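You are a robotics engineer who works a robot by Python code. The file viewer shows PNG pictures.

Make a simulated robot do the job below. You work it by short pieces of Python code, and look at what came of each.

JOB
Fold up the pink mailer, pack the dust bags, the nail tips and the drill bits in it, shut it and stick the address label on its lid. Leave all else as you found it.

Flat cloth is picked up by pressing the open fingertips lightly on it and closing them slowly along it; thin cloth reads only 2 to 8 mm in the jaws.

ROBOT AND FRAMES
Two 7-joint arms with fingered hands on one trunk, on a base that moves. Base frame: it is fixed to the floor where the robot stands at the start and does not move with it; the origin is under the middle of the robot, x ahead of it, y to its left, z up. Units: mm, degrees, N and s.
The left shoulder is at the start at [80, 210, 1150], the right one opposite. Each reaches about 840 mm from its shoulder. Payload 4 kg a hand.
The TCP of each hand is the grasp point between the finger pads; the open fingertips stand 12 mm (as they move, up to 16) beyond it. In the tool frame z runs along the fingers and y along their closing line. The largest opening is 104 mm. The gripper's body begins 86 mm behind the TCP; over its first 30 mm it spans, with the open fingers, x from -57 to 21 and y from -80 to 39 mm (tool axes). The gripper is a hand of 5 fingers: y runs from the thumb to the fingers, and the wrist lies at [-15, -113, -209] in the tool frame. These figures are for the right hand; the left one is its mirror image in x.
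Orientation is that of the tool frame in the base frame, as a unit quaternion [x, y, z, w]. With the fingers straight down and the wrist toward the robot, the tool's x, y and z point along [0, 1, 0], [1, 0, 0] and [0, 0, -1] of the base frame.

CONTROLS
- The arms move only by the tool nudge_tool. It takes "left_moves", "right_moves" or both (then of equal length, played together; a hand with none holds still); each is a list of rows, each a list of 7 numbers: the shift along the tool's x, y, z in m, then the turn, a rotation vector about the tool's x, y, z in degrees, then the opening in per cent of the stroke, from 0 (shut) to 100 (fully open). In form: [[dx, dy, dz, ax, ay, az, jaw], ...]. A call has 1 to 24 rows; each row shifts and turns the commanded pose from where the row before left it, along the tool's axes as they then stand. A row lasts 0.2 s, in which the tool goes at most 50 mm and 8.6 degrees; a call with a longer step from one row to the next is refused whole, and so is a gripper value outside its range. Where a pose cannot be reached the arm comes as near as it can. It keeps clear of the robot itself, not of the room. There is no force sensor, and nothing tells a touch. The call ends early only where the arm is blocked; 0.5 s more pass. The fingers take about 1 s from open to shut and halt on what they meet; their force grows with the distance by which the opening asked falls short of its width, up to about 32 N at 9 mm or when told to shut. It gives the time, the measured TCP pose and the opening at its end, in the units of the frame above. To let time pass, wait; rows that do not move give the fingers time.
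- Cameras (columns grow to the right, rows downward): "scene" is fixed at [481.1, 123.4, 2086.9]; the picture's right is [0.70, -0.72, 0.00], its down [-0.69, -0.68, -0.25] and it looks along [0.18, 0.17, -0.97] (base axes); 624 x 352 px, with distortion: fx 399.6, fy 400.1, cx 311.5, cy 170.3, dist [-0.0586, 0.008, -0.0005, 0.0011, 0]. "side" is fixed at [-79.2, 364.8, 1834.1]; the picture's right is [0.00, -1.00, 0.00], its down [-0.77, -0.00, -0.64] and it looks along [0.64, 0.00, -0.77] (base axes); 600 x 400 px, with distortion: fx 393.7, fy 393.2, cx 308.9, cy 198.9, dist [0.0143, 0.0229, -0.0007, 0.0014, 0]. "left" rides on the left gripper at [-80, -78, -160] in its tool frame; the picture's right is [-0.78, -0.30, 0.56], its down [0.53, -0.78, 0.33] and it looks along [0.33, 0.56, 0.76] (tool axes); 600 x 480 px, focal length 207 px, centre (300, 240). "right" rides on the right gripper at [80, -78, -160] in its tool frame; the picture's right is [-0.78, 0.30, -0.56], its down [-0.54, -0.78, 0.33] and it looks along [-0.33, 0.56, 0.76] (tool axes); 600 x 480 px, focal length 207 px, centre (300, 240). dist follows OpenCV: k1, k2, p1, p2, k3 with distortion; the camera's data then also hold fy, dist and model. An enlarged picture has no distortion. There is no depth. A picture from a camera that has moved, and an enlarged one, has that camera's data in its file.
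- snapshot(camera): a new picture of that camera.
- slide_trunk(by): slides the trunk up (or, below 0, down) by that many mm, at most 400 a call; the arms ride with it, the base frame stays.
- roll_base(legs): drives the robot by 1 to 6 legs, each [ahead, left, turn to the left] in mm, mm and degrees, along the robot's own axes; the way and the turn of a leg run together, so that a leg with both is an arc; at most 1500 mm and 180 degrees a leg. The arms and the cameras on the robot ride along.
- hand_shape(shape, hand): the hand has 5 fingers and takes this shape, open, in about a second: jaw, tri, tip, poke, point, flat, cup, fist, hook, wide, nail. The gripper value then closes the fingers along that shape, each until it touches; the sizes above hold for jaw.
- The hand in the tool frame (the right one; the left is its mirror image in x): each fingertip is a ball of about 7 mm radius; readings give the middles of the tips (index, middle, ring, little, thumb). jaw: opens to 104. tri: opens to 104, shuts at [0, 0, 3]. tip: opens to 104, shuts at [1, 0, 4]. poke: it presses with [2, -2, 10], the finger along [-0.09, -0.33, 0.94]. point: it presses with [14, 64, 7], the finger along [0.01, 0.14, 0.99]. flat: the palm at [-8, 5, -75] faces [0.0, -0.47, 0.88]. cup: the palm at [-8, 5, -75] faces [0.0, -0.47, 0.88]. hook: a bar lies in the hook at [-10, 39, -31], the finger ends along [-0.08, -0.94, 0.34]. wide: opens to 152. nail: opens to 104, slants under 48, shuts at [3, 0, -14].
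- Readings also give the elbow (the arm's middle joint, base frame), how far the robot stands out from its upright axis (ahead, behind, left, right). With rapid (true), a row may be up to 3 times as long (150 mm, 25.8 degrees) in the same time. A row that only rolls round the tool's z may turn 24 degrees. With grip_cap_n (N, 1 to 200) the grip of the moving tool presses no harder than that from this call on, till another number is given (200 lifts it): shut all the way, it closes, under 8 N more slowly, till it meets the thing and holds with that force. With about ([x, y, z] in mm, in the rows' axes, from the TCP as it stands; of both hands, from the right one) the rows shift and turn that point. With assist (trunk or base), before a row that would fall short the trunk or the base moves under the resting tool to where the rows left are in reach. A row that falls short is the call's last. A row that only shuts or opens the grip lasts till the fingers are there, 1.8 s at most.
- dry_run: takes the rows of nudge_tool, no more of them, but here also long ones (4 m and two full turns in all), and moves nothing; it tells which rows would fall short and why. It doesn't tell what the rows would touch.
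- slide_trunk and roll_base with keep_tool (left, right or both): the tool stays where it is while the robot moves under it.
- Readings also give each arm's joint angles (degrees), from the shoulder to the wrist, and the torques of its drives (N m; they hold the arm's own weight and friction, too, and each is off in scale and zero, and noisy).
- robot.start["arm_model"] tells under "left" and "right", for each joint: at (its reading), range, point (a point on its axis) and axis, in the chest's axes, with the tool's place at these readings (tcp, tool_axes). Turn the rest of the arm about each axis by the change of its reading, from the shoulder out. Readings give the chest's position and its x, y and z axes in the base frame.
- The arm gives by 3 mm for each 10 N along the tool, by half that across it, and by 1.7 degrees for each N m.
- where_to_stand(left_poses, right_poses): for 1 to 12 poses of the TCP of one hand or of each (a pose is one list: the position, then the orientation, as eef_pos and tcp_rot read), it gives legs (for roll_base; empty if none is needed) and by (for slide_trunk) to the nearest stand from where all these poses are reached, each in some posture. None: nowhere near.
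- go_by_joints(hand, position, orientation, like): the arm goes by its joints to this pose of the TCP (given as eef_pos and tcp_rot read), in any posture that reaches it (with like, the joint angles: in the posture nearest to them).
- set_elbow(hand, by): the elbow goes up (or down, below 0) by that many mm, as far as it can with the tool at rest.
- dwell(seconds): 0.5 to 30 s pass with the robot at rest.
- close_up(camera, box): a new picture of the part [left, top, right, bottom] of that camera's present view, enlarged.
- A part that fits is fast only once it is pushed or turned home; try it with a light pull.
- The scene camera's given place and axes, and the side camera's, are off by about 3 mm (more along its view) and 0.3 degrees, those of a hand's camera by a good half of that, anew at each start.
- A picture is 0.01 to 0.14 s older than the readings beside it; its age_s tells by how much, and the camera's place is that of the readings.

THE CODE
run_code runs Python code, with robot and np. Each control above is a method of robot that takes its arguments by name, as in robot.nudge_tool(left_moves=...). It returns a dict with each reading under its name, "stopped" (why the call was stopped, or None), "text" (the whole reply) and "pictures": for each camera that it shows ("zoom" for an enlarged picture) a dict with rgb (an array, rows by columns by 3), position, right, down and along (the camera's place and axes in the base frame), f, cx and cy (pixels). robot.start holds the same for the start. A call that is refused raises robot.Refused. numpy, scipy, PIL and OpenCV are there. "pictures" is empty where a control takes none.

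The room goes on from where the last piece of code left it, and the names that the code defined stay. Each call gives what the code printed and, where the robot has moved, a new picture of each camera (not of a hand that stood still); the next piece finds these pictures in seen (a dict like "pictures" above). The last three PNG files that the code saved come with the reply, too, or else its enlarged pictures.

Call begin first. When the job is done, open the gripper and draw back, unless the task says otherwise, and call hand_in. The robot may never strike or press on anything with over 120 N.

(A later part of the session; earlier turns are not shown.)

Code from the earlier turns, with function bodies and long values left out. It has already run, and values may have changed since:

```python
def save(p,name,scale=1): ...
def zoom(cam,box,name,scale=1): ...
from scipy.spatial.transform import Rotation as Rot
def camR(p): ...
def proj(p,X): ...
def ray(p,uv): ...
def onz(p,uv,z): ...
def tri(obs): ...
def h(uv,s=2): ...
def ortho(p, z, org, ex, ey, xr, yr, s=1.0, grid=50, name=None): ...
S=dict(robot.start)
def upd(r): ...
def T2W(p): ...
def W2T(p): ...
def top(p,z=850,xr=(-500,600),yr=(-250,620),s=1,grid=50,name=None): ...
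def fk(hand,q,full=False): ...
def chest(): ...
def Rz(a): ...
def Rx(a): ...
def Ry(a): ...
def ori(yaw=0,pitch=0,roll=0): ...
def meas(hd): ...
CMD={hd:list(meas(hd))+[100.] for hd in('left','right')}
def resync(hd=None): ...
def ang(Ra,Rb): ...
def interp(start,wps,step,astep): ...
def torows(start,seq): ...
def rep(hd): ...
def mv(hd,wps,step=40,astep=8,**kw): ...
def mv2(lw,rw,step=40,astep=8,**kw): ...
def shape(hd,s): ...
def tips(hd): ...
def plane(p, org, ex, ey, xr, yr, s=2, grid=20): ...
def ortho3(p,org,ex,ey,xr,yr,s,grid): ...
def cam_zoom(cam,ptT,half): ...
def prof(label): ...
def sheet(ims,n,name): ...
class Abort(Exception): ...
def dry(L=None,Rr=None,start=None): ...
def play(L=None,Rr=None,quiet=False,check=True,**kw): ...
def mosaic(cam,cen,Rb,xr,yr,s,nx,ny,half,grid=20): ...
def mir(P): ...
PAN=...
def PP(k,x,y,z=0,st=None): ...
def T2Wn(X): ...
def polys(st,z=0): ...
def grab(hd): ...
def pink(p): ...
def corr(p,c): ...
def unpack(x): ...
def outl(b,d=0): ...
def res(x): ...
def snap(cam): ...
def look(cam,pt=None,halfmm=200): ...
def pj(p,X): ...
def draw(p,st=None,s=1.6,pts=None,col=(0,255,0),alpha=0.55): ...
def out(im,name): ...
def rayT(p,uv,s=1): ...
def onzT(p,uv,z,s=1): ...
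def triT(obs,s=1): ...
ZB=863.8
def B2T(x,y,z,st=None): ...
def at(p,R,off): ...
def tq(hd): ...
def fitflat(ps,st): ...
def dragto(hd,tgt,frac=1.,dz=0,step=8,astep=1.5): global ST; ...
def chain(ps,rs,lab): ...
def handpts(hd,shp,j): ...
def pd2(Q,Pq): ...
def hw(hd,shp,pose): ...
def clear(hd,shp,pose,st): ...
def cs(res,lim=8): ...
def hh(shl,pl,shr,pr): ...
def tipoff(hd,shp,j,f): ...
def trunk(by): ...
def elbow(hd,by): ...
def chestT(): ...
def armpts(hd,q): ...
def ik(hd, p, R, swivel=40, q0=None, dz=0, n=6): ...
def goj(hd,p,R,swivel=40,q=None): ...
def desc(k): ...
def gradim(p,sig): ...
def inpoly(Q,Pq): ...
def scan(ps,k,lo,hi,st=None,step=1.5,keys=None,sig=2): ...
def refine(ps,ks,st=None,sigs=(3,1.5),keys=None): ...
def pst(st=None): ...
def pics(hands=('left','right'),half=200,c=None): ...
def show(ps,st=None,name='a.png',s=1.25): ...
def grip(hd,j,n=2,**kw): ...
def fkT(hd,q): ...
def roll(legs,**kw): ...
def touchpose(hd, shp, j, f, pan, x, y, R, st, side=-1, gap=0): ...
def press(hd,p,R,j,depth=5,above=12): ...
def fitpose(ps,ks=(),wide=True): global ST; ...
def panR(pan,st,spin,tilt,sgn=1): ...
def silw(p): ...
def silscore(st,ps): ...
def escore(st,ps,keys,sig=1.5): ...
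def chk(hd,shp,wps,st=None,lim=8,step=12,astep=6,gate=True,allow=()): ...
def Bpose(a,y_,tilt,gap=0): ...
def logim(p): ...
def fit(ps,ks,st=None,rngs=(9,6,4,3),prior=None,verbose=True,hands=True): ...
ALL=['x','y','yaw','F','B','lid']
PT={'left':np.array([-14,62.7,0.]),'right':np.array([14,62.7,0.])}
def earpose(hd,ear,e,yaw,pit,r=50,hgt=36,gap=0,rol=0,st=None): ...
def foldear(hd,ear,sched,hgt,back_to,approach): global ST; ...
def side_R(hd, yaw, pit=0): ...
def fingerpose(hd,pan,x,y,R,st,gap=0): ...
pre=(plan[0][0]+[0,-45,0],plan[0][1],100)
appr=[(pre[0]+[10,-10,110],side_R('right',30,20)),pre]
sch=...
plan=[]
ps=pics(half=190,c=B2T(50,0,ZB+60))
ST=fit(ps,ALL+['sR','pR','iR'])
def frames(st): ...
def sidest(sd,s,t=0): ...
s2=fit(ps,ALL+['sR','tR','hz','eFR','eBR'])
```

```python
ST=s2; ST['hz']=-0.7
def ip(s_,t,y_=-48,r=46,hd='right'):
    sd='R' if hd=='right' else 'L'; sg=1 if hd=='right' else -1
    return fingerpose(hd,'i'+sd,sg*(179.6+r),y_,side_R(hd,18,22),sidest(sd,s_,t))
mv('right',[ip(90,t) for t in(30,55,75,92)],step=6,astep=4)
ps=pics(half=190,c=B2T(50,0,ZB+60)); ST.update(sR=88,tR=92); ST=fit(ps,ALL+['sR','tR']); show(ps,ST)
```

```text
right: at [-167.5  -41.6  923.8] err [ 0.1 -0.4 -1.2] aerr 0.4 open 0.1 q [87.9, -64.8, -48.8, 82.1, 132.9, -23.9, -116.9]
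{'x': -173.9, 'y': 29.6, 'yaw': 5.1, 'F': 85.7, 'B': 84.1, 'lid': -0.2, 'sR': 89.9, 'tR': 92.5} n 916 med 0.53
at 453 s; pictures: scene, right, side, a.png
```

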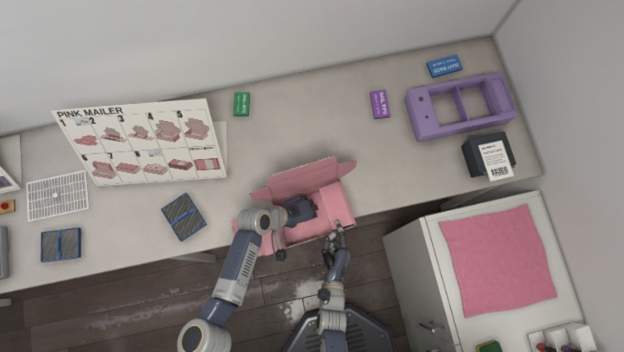

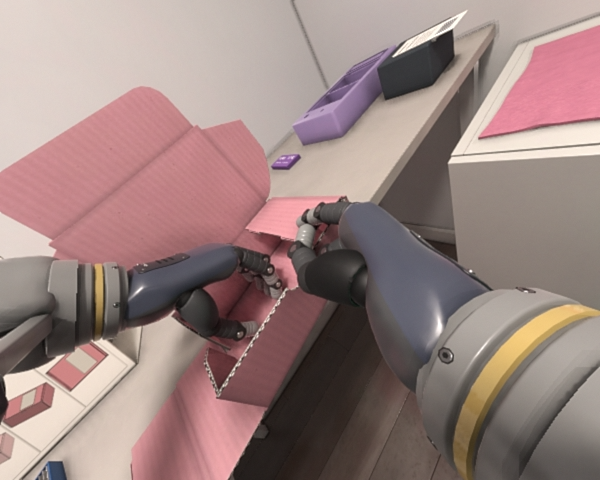

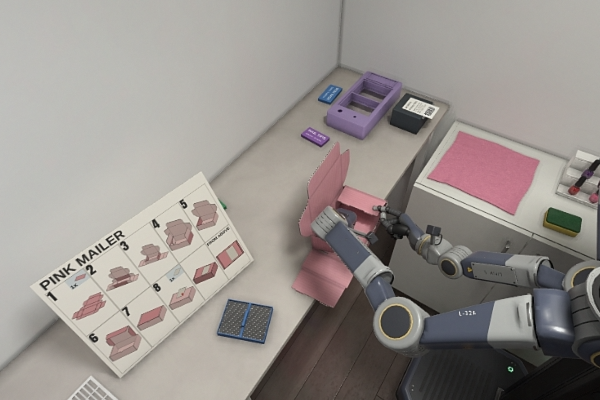

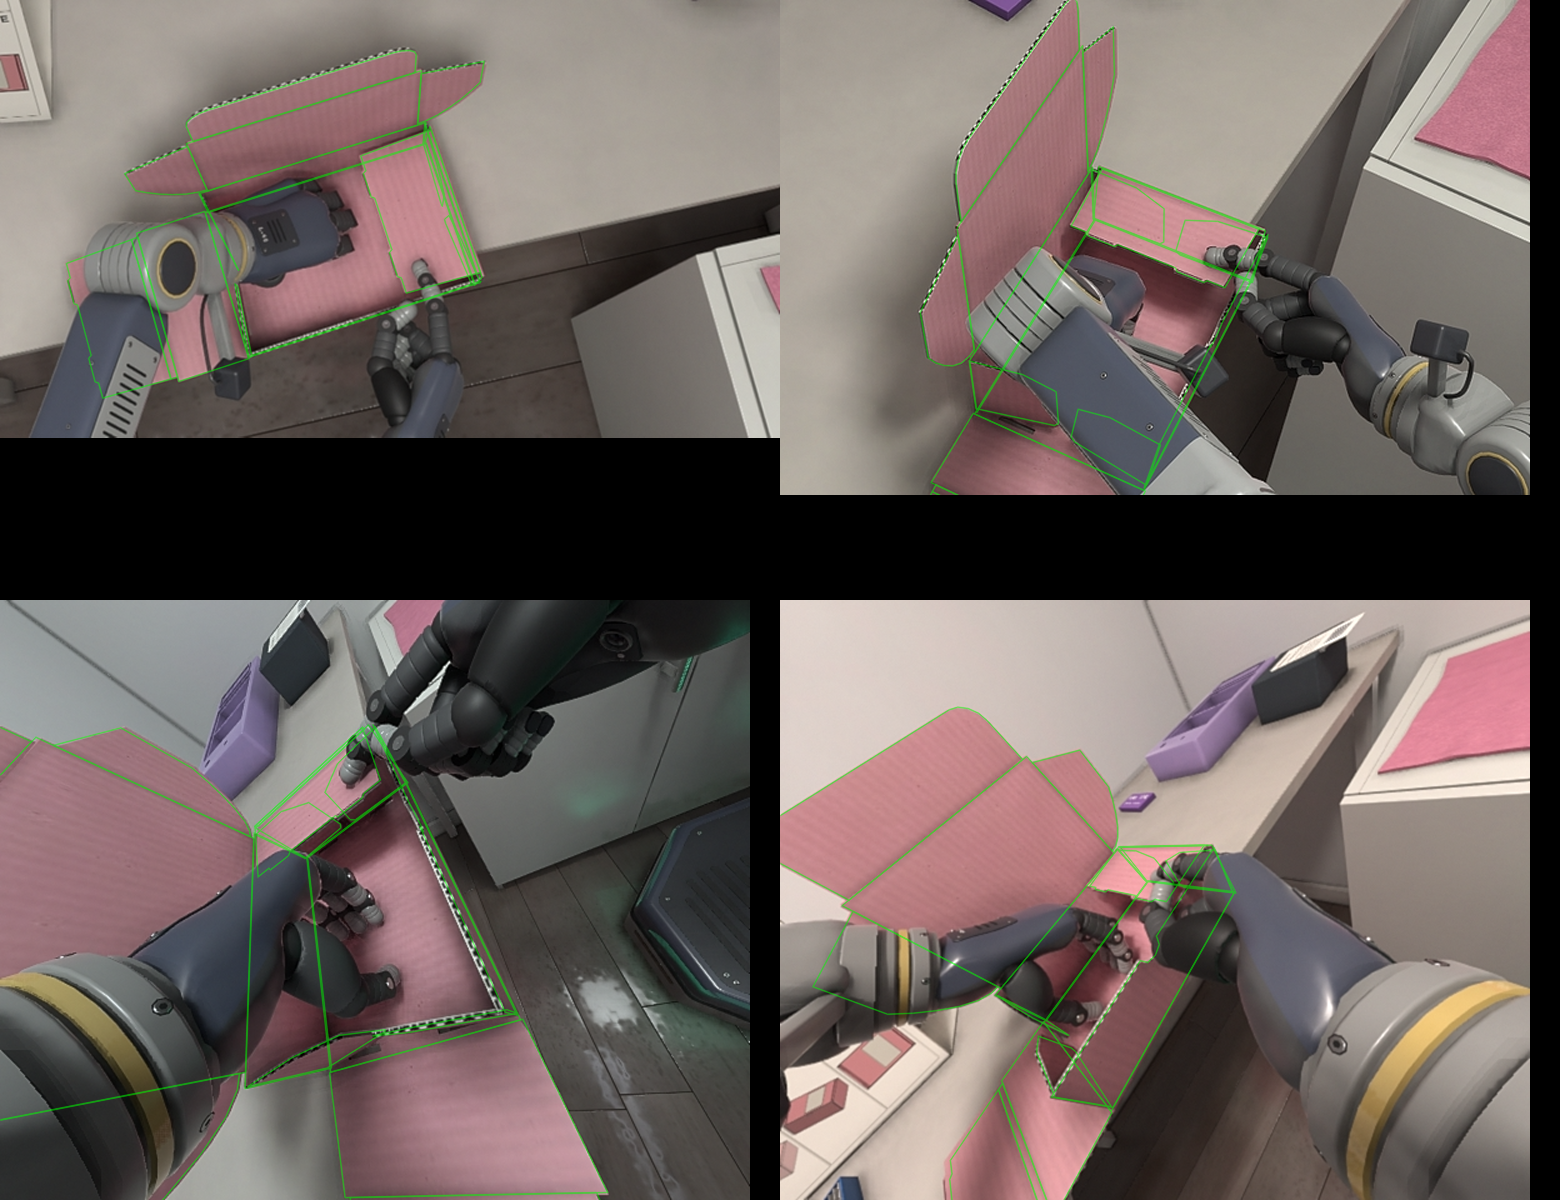

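```python
mv('right',[ip(88,75),ip(80,62),ip(68,50),ip(55,38),ip(42,28)],step=8,astep=4)
mv('right',[(CMD['right'][0]+[10,-50,10],)],step=15)
ps=pics(half=190,c=B2T(50,0,ZB+60)); ST.update(sR=55,tR=42); ST=refine(ps,['sR','tR'],sigs=(5,3),keys=['sR','iR']); ST=fit(ps,ALL+['sR','tR']); show(ps,ST)
print(W2T(S['right_elbow']))
qa=np.array(S['right_joint angles']); qb,e,sw=ik('right',[40,-110,1060],ori(45,20),45,q0=[70,25,-50,100,65,-85,-45]); print(qb,e,sw)
for t in np.linspace(0,1,7):
    q=qa+(qb-qa)*t; p,R=fkT('right',q); print(q.round(),p,armpts('right',q)[1:].ravel(),cs(clear('right','point',(p,R,40),ST),40))
```

```text
right: at [-44.  -30.1 936.4] err [-0.9  1.1 -2.3] aerr 0.3 open 0.1 q [75.3, -39.1, -56.5, 96.1, 138.2, 2.1, -94.9]
 right: at [-33.5 -79.5 947.2] err [-0.5  1.7 -1.5] aerr 0.3 open 0.1 q [31.3, -27.2, -36.7, 104.6, 102.2, 22.5, -37.5]
{'x': -173.9, 'y': 30.1, 'yaw': 5.2, 'F': 85.7, 'B': 84.5, 'lid': -0.5, 'sR': 63.8, 'tR': 53.0} n 986 med 0.55
[ -40.5 -606.9 1029.9]
[ 87.9  44.9 -76.4 112.9  80.6 -67.2 -34. ] 1.8937951388401255e-13 44.99999999999999
[ 31. -27. -37. 105. 102.  22. -38.] [-32.1 -82.  949.5] [ -38.  -609.7 1033.5  -57.6 -310.3 1014. ] 
[ 41. -15. -43. 106.  99.   8. -37.] [ -35.5  -18.  1065.4] [ -20.  -553.1 1007.3  -22.2 -255.8 1052.2] 
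[ 50.  -3. -50. 107.  95.  -7. -36.] [ -45.4    0.7 1153.9] [  16.8 -504.3  994.2   20.4 -220.3 1093.2] 
[ 60.   9. -57. 109.  91. -22. -36.] [ -58.9   -7.6 1193.4] [  68.2 -469.8  994.9   64.3 -202.7 1132.9] 
[ 69.  21. -63. 110.  88. -37. -35.] [ -59.6  -28.2 1179.6] [ 127.5 -454.3 1009.5  105.7 -199.8 1168.1] 
[ 78.  33. -70. 112.  84. -52. -35.] [ -29.2  -59.2 1126.3] [ 186.9 -459.4 1037.2  143.1 -208.3 1196.7] 
[ 88.  45. -76. 113.  81. -67. -34.] [  40. -110. 1060.] [ 238.5 -483.8 1077.   176.6 -225.5 1217.8]
at 461 s; pictures: scene, right, side, a.png
```

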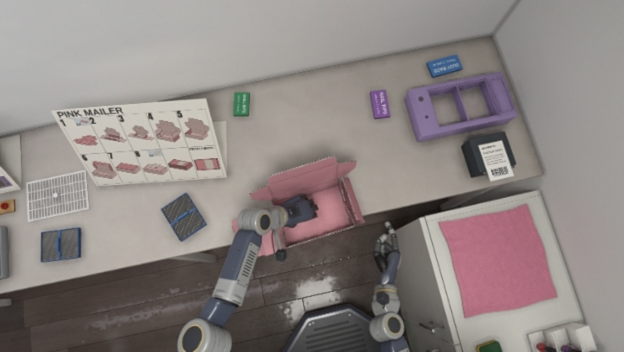

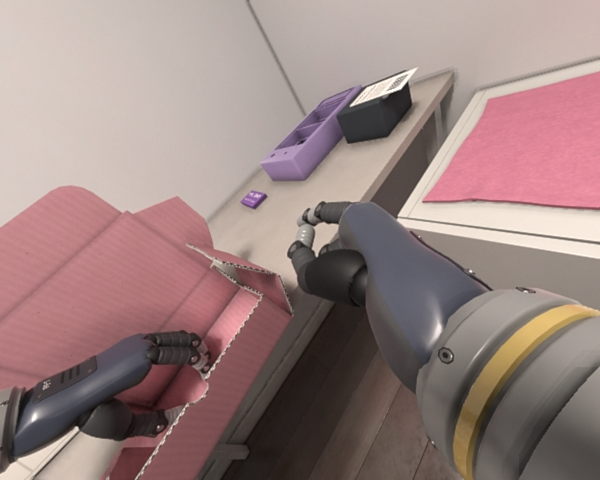

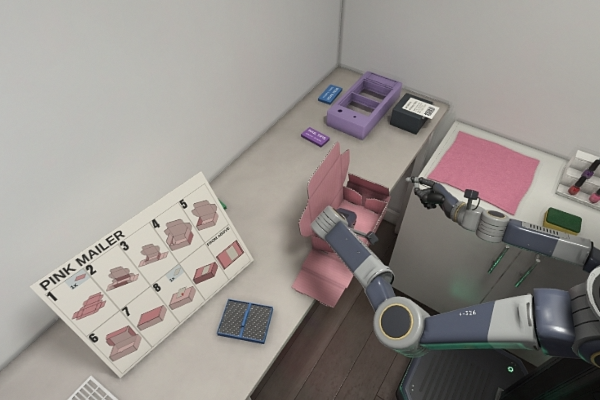

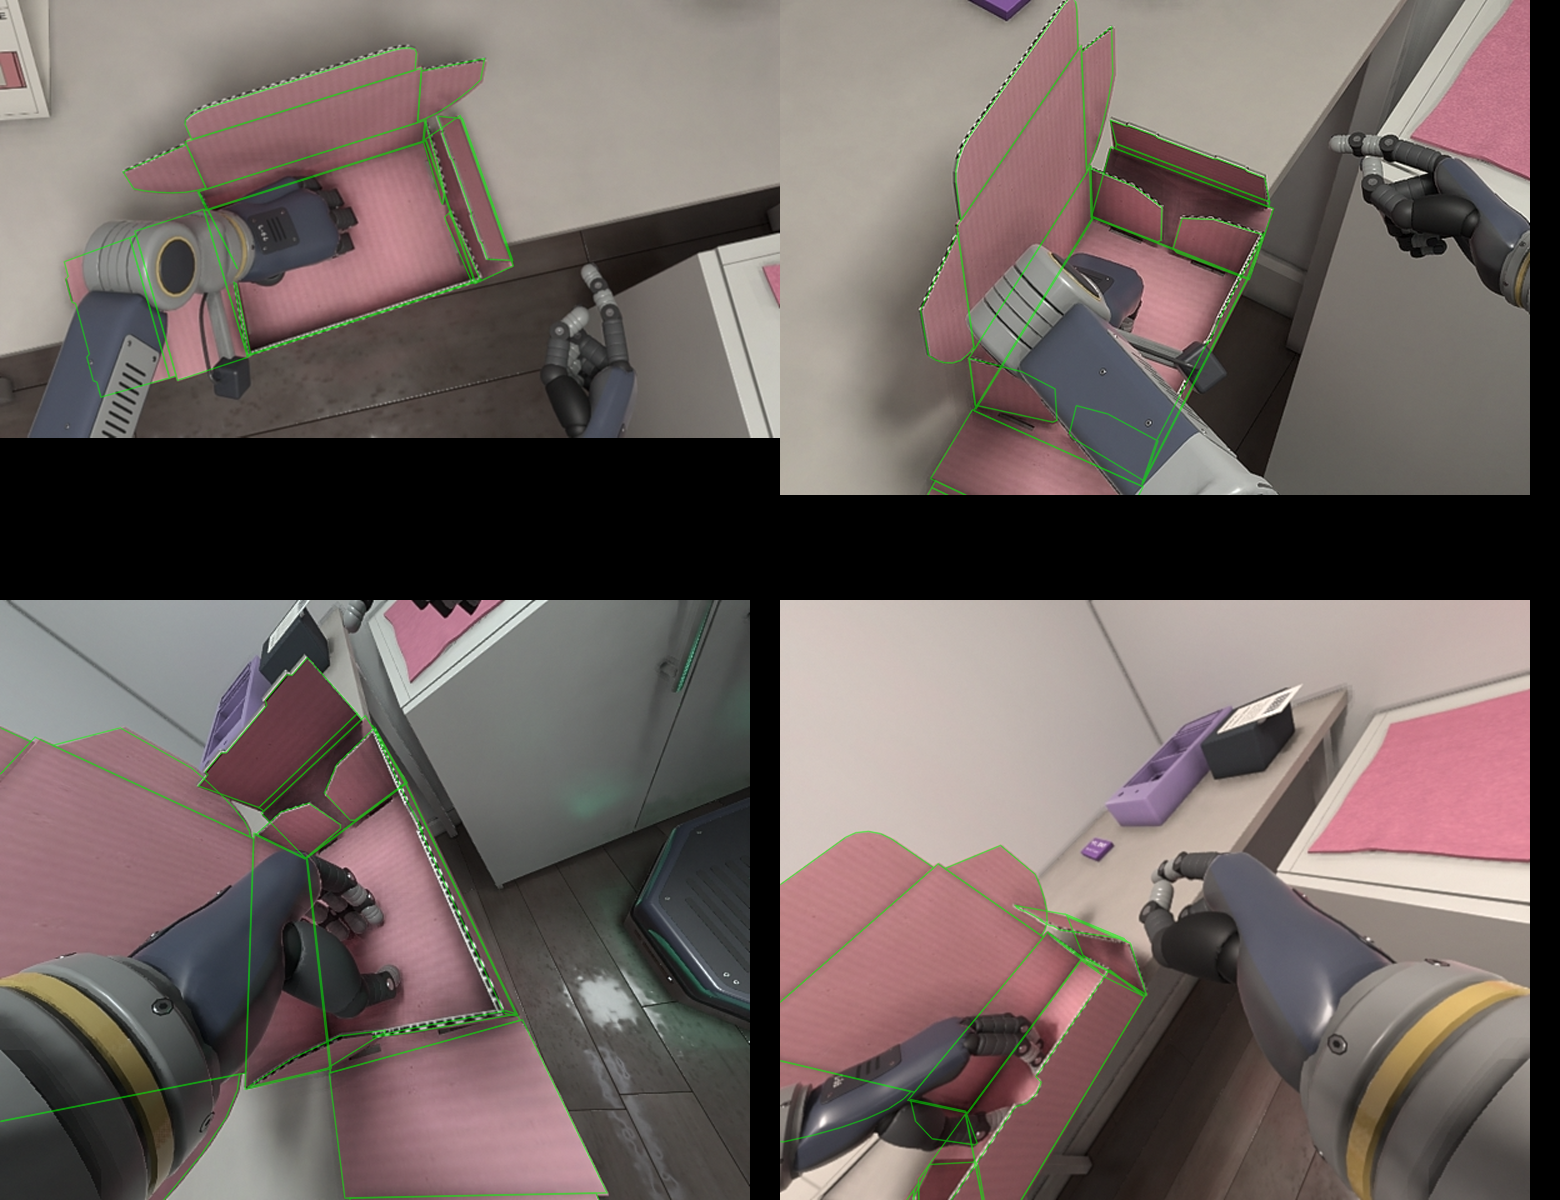

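```python
goj('right',[40,-110,1060],ori(45,20),q=qb); shape('right','jaw')
mv('left',[(CMD['left'][0]+[0,0,20],),(CMD['left'][0]+[0,-95,115],)],step=20)
roll([[80,0,0]])
ps=pics(half=190,c=B2T(50,0,ZB+60)); ST=fit(ps,ALL+['sR','tR'])
hold=(B2T(-46,-2,874.5),ori(ST['yaw']-84),38)
w=[(hold[0]+[0,-8,110],hold[1],38),(hold[0]+[0,0,12],hold[1],38)]; chk('left','jaw',w,lim=15); mv('left',w[:1]); press('left',*hold,depth=7)
def j_from_dist(d): return float(np.interp(d,[14,29.5,66.5,117.5],[0,15,50,100]))
def rollpose(hd,s_,t,zth,r=47,y0=-10,gapf=0,gapt=0,st=None):
    sd='R' if hd=='right' else 'L'; sg=1 if hd=='right' else -1
    st=dict(st or ST,**{'s'+sd:s_,'t'+sd:t}); Rb,tb=frames(st)['base']
    f=Rb.T@(PP('i'+sd,sg*(179.6+r),y0,-(8.3+gapf),st)-tb); th=Rb.T@(PP('s'+sd,sg*(107.8+zth),y0,-(8.3+gapt),st)-tb)
    d=f-th; pit=np.degrees(np.arctan2(d[2],-sg*d[0])); R=ori(ST['yaw']+sg*90,pit); j=j_from_dist(np.linalg.norm(d))
    return (Rb@((f+th)/2)+tb-R@[0,0,3.5],R,j),pit,st
sch=[(64,53,60,10,38),(64,53,60,0,38),(76,58,58,0,26),(88,66,54,0,10),(90,80,52,0,2),(90,95,48,0,0),(90,110,44,0,0),(90,125,39,0,0),(90,140,33,0,0),(90,155,27,0,0),(90,168,23,0,0),(90,180,21,0,0)]
for s_,t,zth,gf,gt in sch:
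    pose,pit,st=rollpose('right',s_,t,zth,gapf=gf,gapt=gt); print(s_,t,round(pit),round(pose[2]),cs(clear('right','jaw',pose,st),12),hh('jaw',hold,'jaw',pose))
```

```text
right: at [  38.7 -109.9 1059.8] err [-1.3  0.1 -0.2] aerr 0.3 open 0.1 q [88.3, 43.4, -75.2, 113.8, 80.0, -68.8, -34.0]
elbow [ 231.9 -484.8 1071.3]
right jaw [[6.0, 57.9, 2.9], [-11.3, 55.2, 4.5], [-27.4, 55.1, 1.5], [-43.2, 49.1, -15.6], [1.5, -57.3, 1.5]]
 left: at [-213.5  -69.5  983.1] err [0.2 1.5 0.6] aerr 0.3 open 42.6 q [34.6, 65.5, -83.8, 85.9, 85.3, -62.4, -35.2]
base [-179.8 -472.5    0. ] 0.4000000000000057
{'x': -173.9, 'y': 29.2, 'yaw': 5.0, 'F': 84.2, 'B': 83.1, 'lid': 1.0, 'sR': 67.0, 'tR': 48.3} n 1148 med 0.72
left path clear: eFL:7(thumb+) base:12(index+) eBL:14(thumb+) table:14(index)
 left: at [-219.4   14.6  986.3] err [ 0.2 -0.6  1.8] aerr 0.0 open 37.6 q [34.9, 65.8, -83.0, 84.9, 85.9, -63.0, -36.1]
 left: at [-219.5   22.5  874.3] err [ 0.1 -0.7  6.8] aerr 0.3 open 39.5 q [32.3, 54.5, -87.2, 71.7, 82.5, -54.3, -49.0]
dtorque [-0.8 -2.2 -3.1 -3.1 -0.7 -0.4 -0.2] [870.1 870.4 873.5 886.4 870.9]
64 53 61 75 iR:10(middle-) hands 124 middle/middle
64 53 55 76 iR:0(middle-) hands 114 middle/middle
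76 58 46 68 iR:0(middle-) hands 88 middle/middle
88 66 37 58 iR:-0(index-) sR:11(thumb-) hands 59 middle/middle
90 80 30 51 iR:-0(index-) sR:3(thumb-) pR:9(thumb-) eFR:10(thumb-) hands 45 middle/middle
90 95 23 48 iR:-0(index-) sR:0(thumb-) eFR:8(thumb-) pR:10(thumb-) hands 36 middle/middle
90 110 15 45 iR:-0(index-) sR:0(thumb-) eFR:8(thumb-) pR:10(thumb-) hands 30 middle/middle
90 125 9 41 iR:-0(index-) sR:1(thumb-) eFR:8(thumb-) pR:11(thumb-) hands 27 middle/middle
90 140 4 34 iR:-0(index-) sR:0(thumb-) eFR:8(thumb-) pR:9(thumb-) hands 28 middle/middle
90 155 1 25 iR:-0(index-) sR:-0(thumb-) eFR:7(thumb-) pR:9(thumb-) hands 29 middle/middle
90 168 -2 16 sR:-0(thumb-) iR:0(index-) eFR:7(thumb-) pR:9(thumb-) eBR:9(ring+) hands 33 middle/middle
90 180 -6 7 eFR:-2(index+) sR:-0(thumb-) iR:0(index-) eBR:0(ring+) pR:6(thumb+) base:9(index+) table:12(index) hands 38 middle/middle
at 477 s; pictures: scene, right, left, side, 781_zoom.png, 782_zoom.png
```

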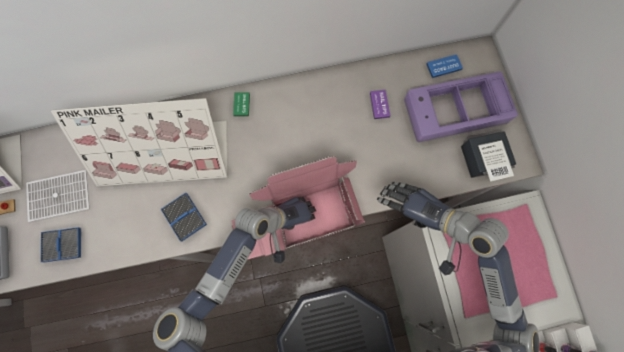

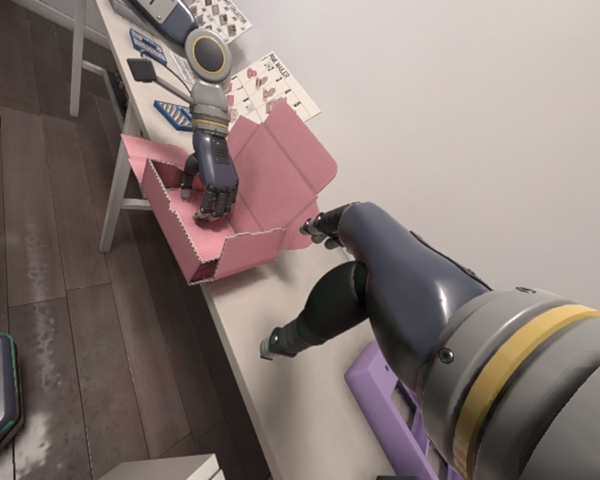

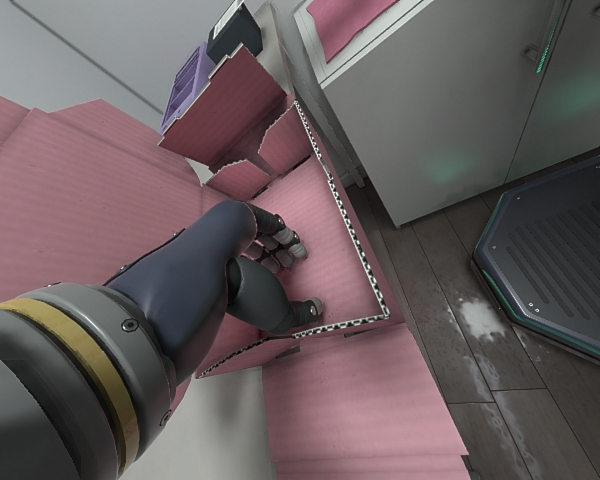

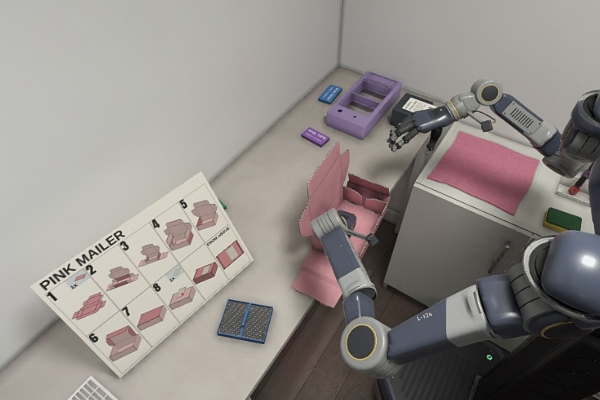

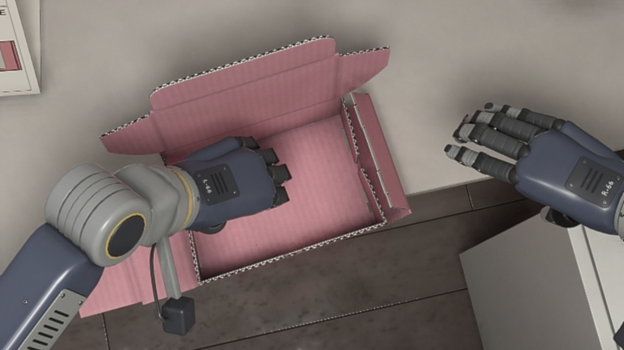

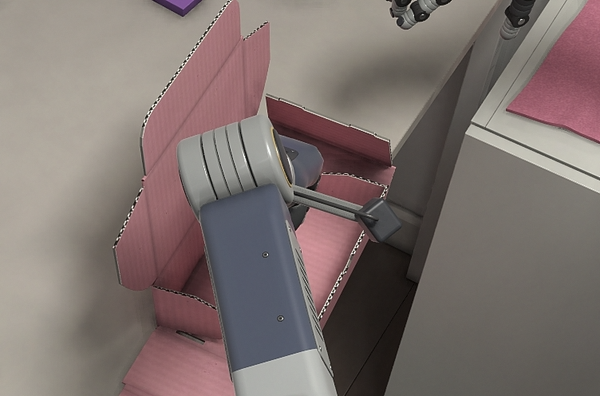

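```python
def quant(seq,j0,q=3.4):
    o=[];j=j0
    for p,R,jj in seq:
        if abs(jj-j)>=q: j=jj
        o.append((p,R,j))
    return o
def mvq(hd,wps,step=6,astep=3,**kw):
    return play(**{('L' if hd=='left' else 'Rr'):quant(interp(CMD[hd],wps,step,astep),CMD[hd][2])},**kw)
ps=pics(half=190,c=B2T(50,0,ZB+60)); ST=fit(ps,['x','y','yaw','F','B'])
RP=[rollpose('right',s_,t,zth,gapf=gf,gapt=gt)[0] for s_,t,zth,gf,gt in sch]
w=[(RP[0][0]+[45,-10,50],ori(ST['yaw']+80,45),75),(RP[0][0]+[25,0,10],RP[0][1],75),RP[0]]
chk('right','jaw',w,lim=30); print(dry(Rr=interp(CMD['right'],w+RP,40,15)))
mv('right',w,step=20); print(W2T(S['right_elbow']))
mvq('right',RP[1:8]); print(S['right_fingertips'])
ps=pics(half=130,c=B2T(70,0,ZB+40)); ST.update(sR=89,tR=123); ST=fit(ps,ALL+['sR','tR']); show(ps,ST)
```

```text
{'x': -173.5, 'y': 30.1, 'yaw': 5.1, 'F': 84.9, 'B': 83.4} n 1155 med 0.67
right path clear: iR:11(middle-) table:26(wrist)
['right hand would fall short: row 6, 7, 8 (row 6: joint 6 at its end (1 is at the shoulder); short by 8.0 mm and 3.0 degrees; another posture of the arm reaches the last pose; with assist the robot looks for a place from which the rows are in reach)']
Traceback (most recent call last):
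  File "code77", line 14, in <module>
    mv('right',w,step=20); print(W2T(S['right_elbow']))
    ~~^^^^^^^^^^^^^^^^^^^
  File "code10", line 51, in mv
    return play(**{('L' if hd=='left' else 'Rr'):seq},**kw)
  File "code15", line 16, in play
    if b: raise Abort('dry run (%d rows): '%n+str(b))
          ^^^^^^^^^^^^^^^^^^^^^^^^^^^^^^^^^^^^^^^^^^^
Abort: dry run (11 rows): ['right hand would fall short: row 9 (row 9: joint 6 at its end (1 is at the shoulder); short by 8.0 mm and 3.0 degrees; the last pose is in reach with the trunk moved by -150.0 mm; with assist the robot looks for a place from which the rows are in reach)']
at 482 s; pictures: scene, left, side, 794_zoom.png, 795_zoom.png
```

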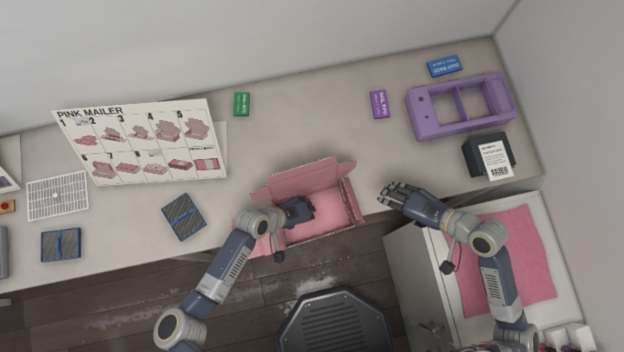

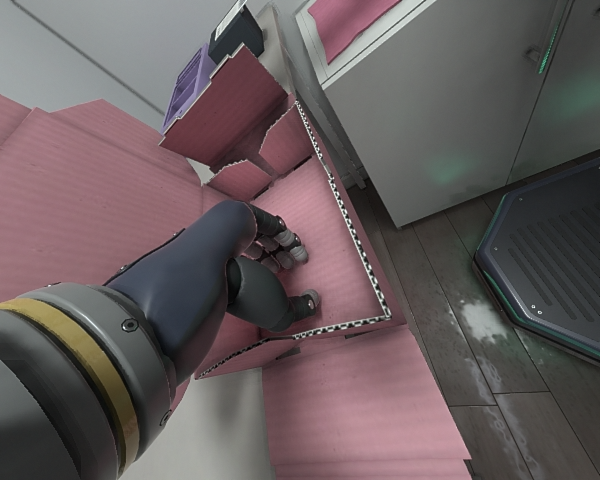

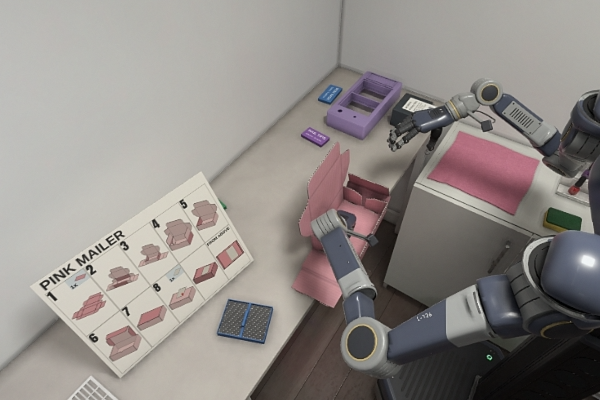

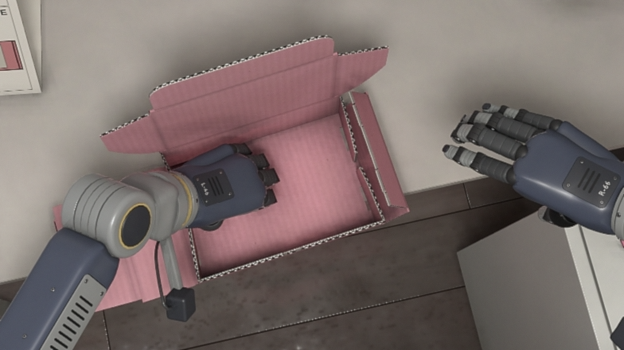

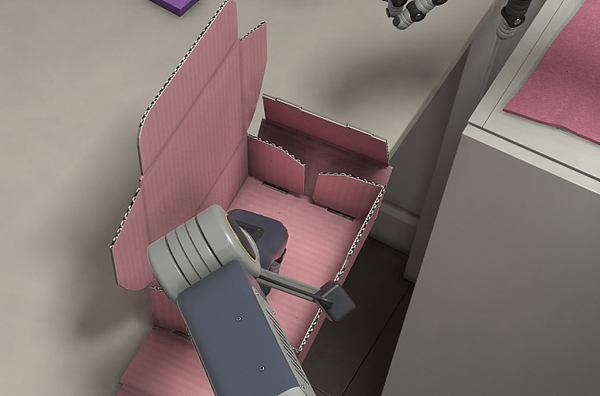

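```python
def spinabout(pose,pt,a):
    return (pt+Rz(a)@(pose[0]-pt),Rz(a)@pose[1],pose[2])
def rollplan(hd,sch):
    sg=1 if hd=='right' else -1; o=[]
    for s_,t,zth,gf,gt,dy in sch:
        pose,pit,st=rollpose(hd,s_,t,zth,gapf=gf,gapt=gt)
        pose=spinabout(pose,pose[0]+pose[1]@tipoff(hd,'jaw',pose[2],1),-sg*dy); o.append(pose)
        oth='left' if hd=='right' else 'right'
        print(s_,t,round(pit),round(pose[2]),cs(clear(hd,'jaw',pose,st),8),hh('jaw',*( (CMD[oth],'jaw',pose) if hd=='right' else (pose,'jaw',CMD[oth]))))
    return o
sch=[(65,51,72,12,36,20),(65,51,72,2,36,20),(76,58,66,1,26,16),(88,66,56,0,10,10),(90,80,52,0,2,4),(90,95,48,0,0,0),(90,110,44,0,0,0),(90,125,39,0,0,0)]
RP=rollplan('right',sch)
w=[(RP[0][0]+[45,-10,50],ori(ST['yaw']+65,40),70),(RP[0][0]+[25,0,10],RP[0][1],70),RP[0]]
chk('right','jaw',w,lim=30); b_=dry(Rr=interp(CMD['right'],w+RP,40,15)); print(b_)
if not b_:
    mv('right',w,step=20); print(W2T(S['right_elbow']))
    mvq('right',RP[1:]); print(S['right_fingertips'])
    ps=pics(half=130,c=B2T(70,0,ZB+40)); ST.update(sR=89,tR=123); ST=fit(ps,ALL+['sR','tR']); show(ps,ST)
```

```text
65 51 57 66  hands 130 middle/index
65 51 50 68 iR:2(index-) hands 121 middle/index
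76 58 41 64 iR:1(index-) hands 94 index/index
88 66 36 57 iR:-0(index-) hands 64 index/index
90 80 30 51 iR:-0(index-) sR:3(thumb-) hands 48 middle/middle
90 95 23 48 iR:-0(index-) sR:0(thumb-) hands 38 middle/middle
90 110 15 45 iR:-0(index-) sR:0(thumb-) hands 32 middle/middle
90 125 9 41 iR:-0(index-) sR:1(thumb-) hands 30 middle/middle
right path clear: iR:13(index-)
[]
 right: at [-14.9  23.3 944.8] err [-1.  -2.  -0.8] aerr 0.3 open 69.3 q [55.8, 35.2, -60.4, 50.0, 126.9, -87.3, -108.5]
[ 174.1 -310.9 1041. ]
 right: at [-85.   26.4 909.2] err [ 0.  -1.6  0.3] aerr 0.2 open 41.7 q [39.2, 54.7, -78.1, 64.9, 98.9, -72.6, -80.5]
[[5.8, 28.4, 4.4], [-11.3, 29.6, 4.4], [-27.0, 25.4, 0.6], [-43.1, 26.7, -11.9], [-0.6, -26.6, 2.9]]
{'x': -174.7, 'y': 31.0, 'yaw': 5.4, 'F': 83.8, 'B': 86.8, 'lid': -1.0, 'sR': 90.0, 'tR': 129.7} n 613 med 0.6
at 492 s; pictures: scene, right, side, a.png
```

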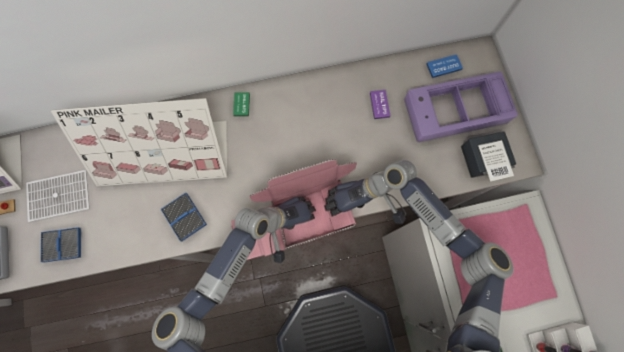

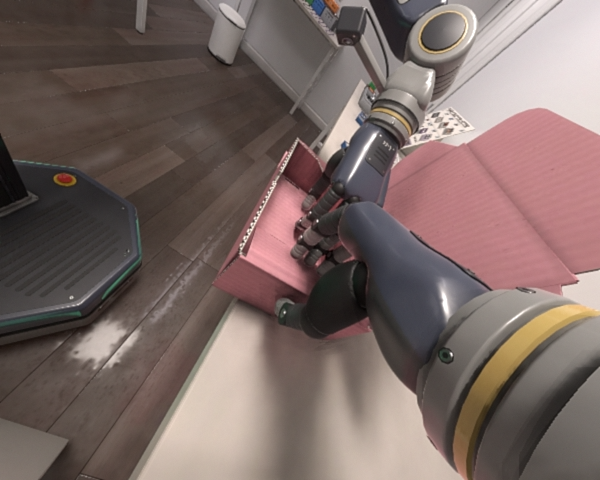

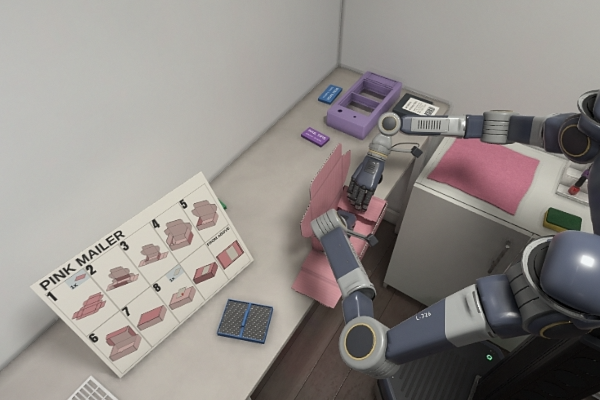

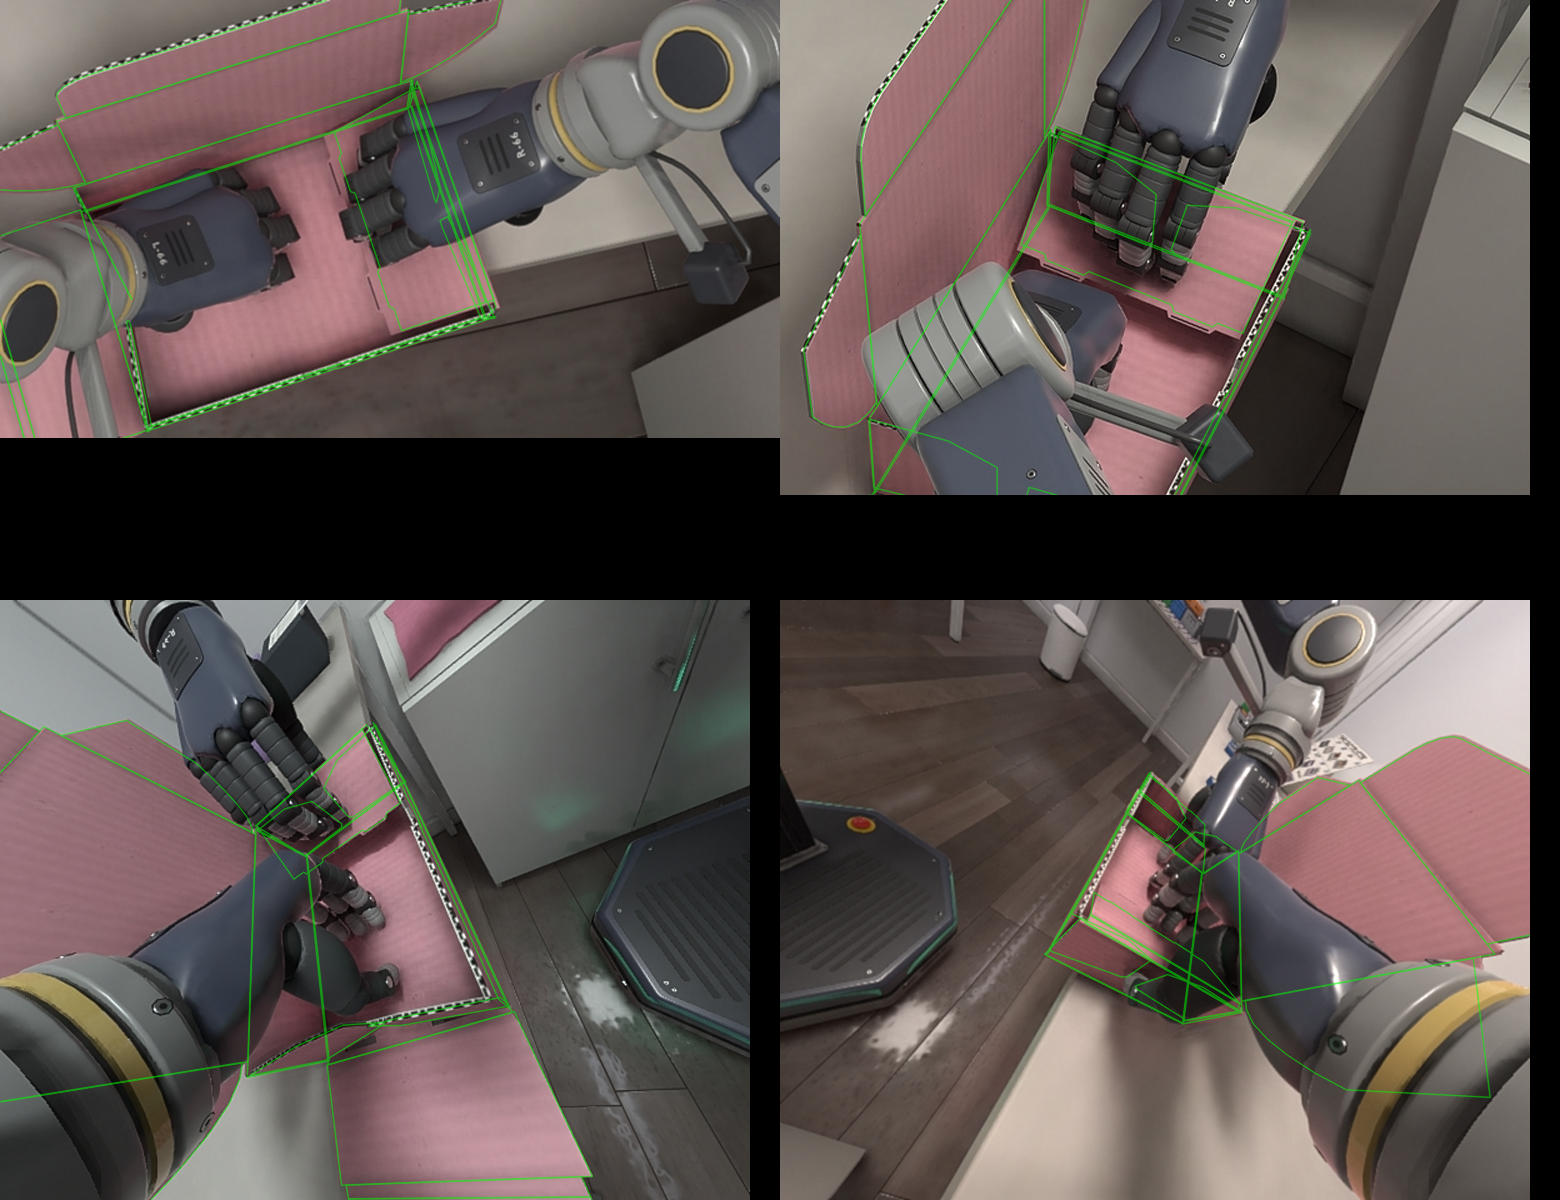

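```python
RP=rollplan('right',[(90,140,33,0,0,0),(90,155,26,0,0,0),(90,168,21,0,0,0)])
mvq('right',RP,step=4,grip_cap_n=14); print(S['right_fingertips'],S['right_opening'])
z1=look('left',B2T(100,-20,ZB+20),70); z2=look('side',B2T(100,0,ZB+20),70)
fin=(B2T(104.5,-10,ST['z']+22.5),ori(ST['yaw']+90,0),CMD['right'][2])
mv('right',[fin],step=3); grip('right',0,n=4)
z3=look('left',B2T(100,-20,ZB+20),70); z4=look('side',B2T(100,0,ZB+20),70)
show([z1,z2,z3,z4],None)
```

```text
90 140 4 34 iR:-0(index-) sR:0(thumb-) eFR:8(thumb-) hands 29 middle/middle
90 155 2 25 iR:-0(index-) sR:-0(thumb-) eFR:7(thumb-) hands 31 middle/middle
90 168 2 16 sR:-0(thumb-) iR:0(index-) eFR:7(thumb-) hands 36 middle/middle
 right: at [-75.2  29.6 891.2] err [-1.  -0.8  4.2] aerr 0.2 open 26.1 q [37.5, 56.1, -80.7, 64.7, 93.5, -71.2, -77.2]
[[6.1, 18.1, 3.5], [-11.4, 19.0, 3.3], [-26.9, 19.5, 0.1], [-42.2, 18.0, -11.8], [-0.3, -15.4, 0.7]] 26.1
 right: at [-72.9  29.1 890.2] err [-3.3 -1.7  5. ] aerr 0.7 open 25.3 q [37.5, 57.3, -82.2, 64.8, 94.0, -70.6, -76.8]
right opening 24.1 [[6.1, 18.1, 3.5], [-11.4, 19.0, 3.3], [-26.9, 18.3, -0.2], [-41.5, 16.1, -11.6], [-0.7, -13.7, 2.3]]
at 497 s; pictures: scene, right, side, a.png
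```

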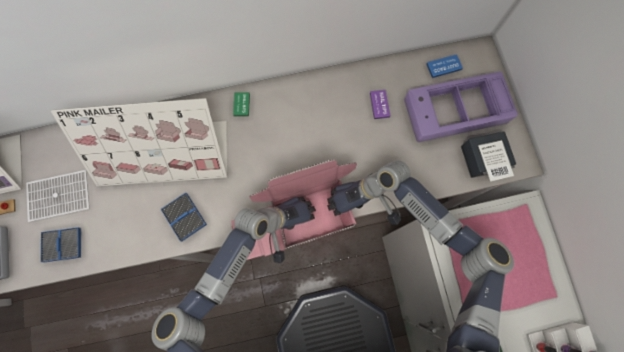

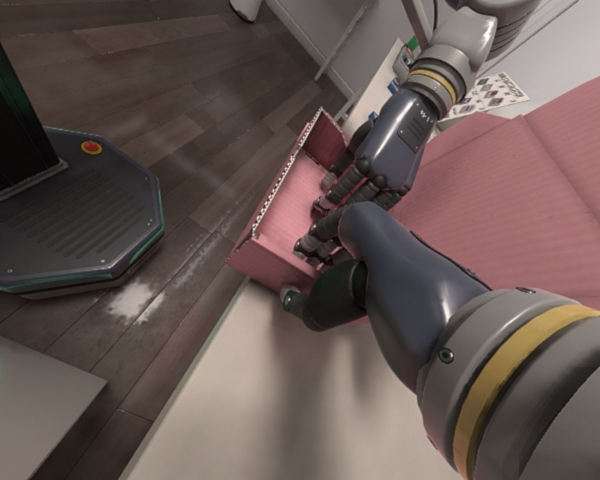

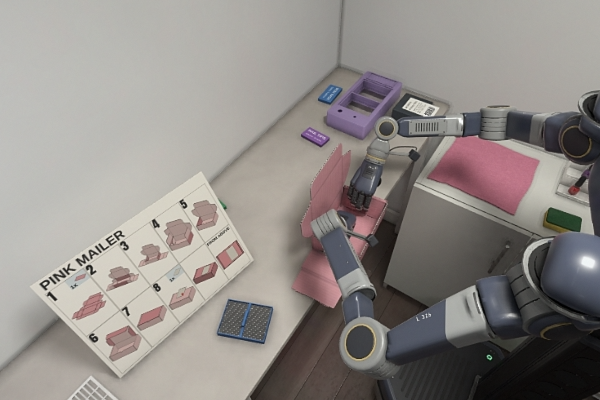

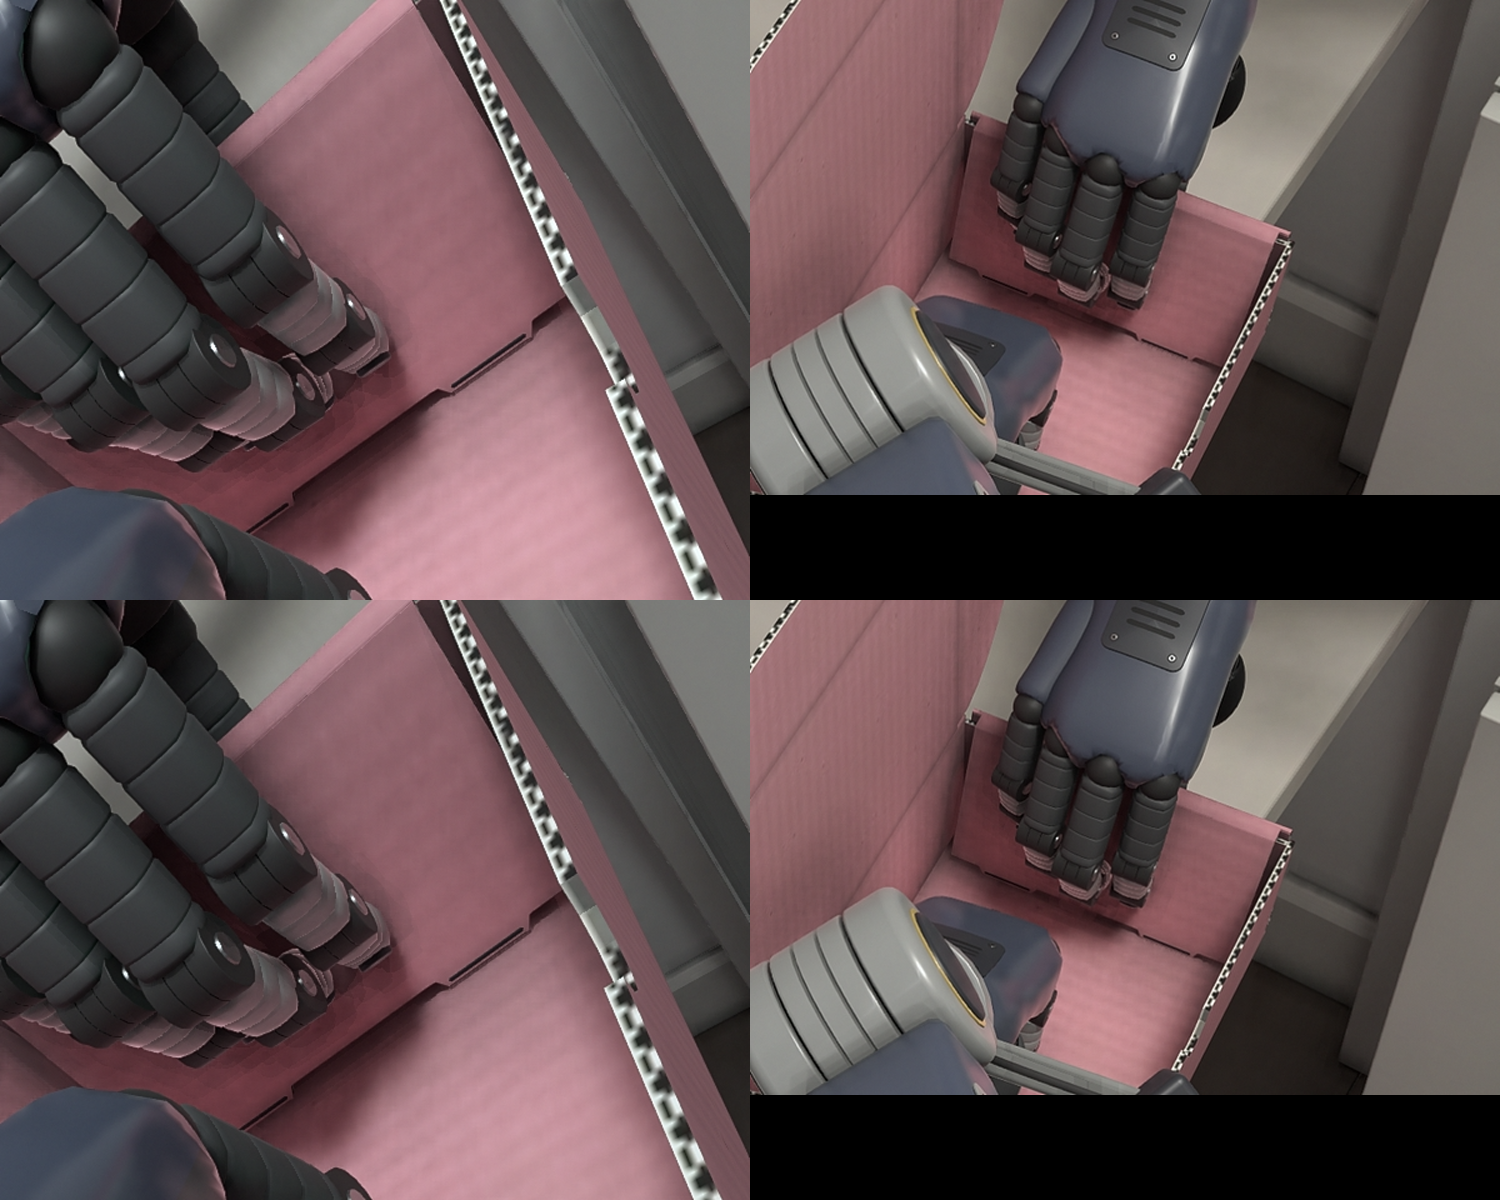

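```python
mv('right',[(CMD['right'][0]+[-2.5,0,6],)],step=3); print(S['right_fingertips'])
grip('right',0,n=4,grip_cap_n=24); rep('right')
z3=look('left',B2T(100,-20,ZB+20),70); z4=look('side',B2T(100,0,ZB+20),70)
show([z3,z4],None)
```

```text
right: at [-74.1  29.2 892.2] err [-1.9 -1.6  1. ] aerr 0.4 open 22.4 q [37.4, 57.4, -82.2, 65.3, 93.6, -70.7, -76.0]
[[6.1, 18.1, 3.5], [-10.6, 18.8, 3.7], [-26.9, 18.3, -0.2], [-41.5, 16.1, -11.6], [-0.7, -13.7, 2.3]]
right opening 19.8 [[6.9, 16.8, 3.6], [-10.3, 17.9, 3.2], [-28.2, 16.6, -1.6], [-43.5, 14.5, -11.4], [-0.7, -13.7, 2.3]]
 right: at [-73.8  29.1 892.3] err [-1.6 -1.7  1.1] aerr 0.3 open 19.8 q [37.2, 57.6, -82.2, 65.1, 93.5, -71.0, -75.9]
at 499 s; pictures: scene, right, side, a.png
```

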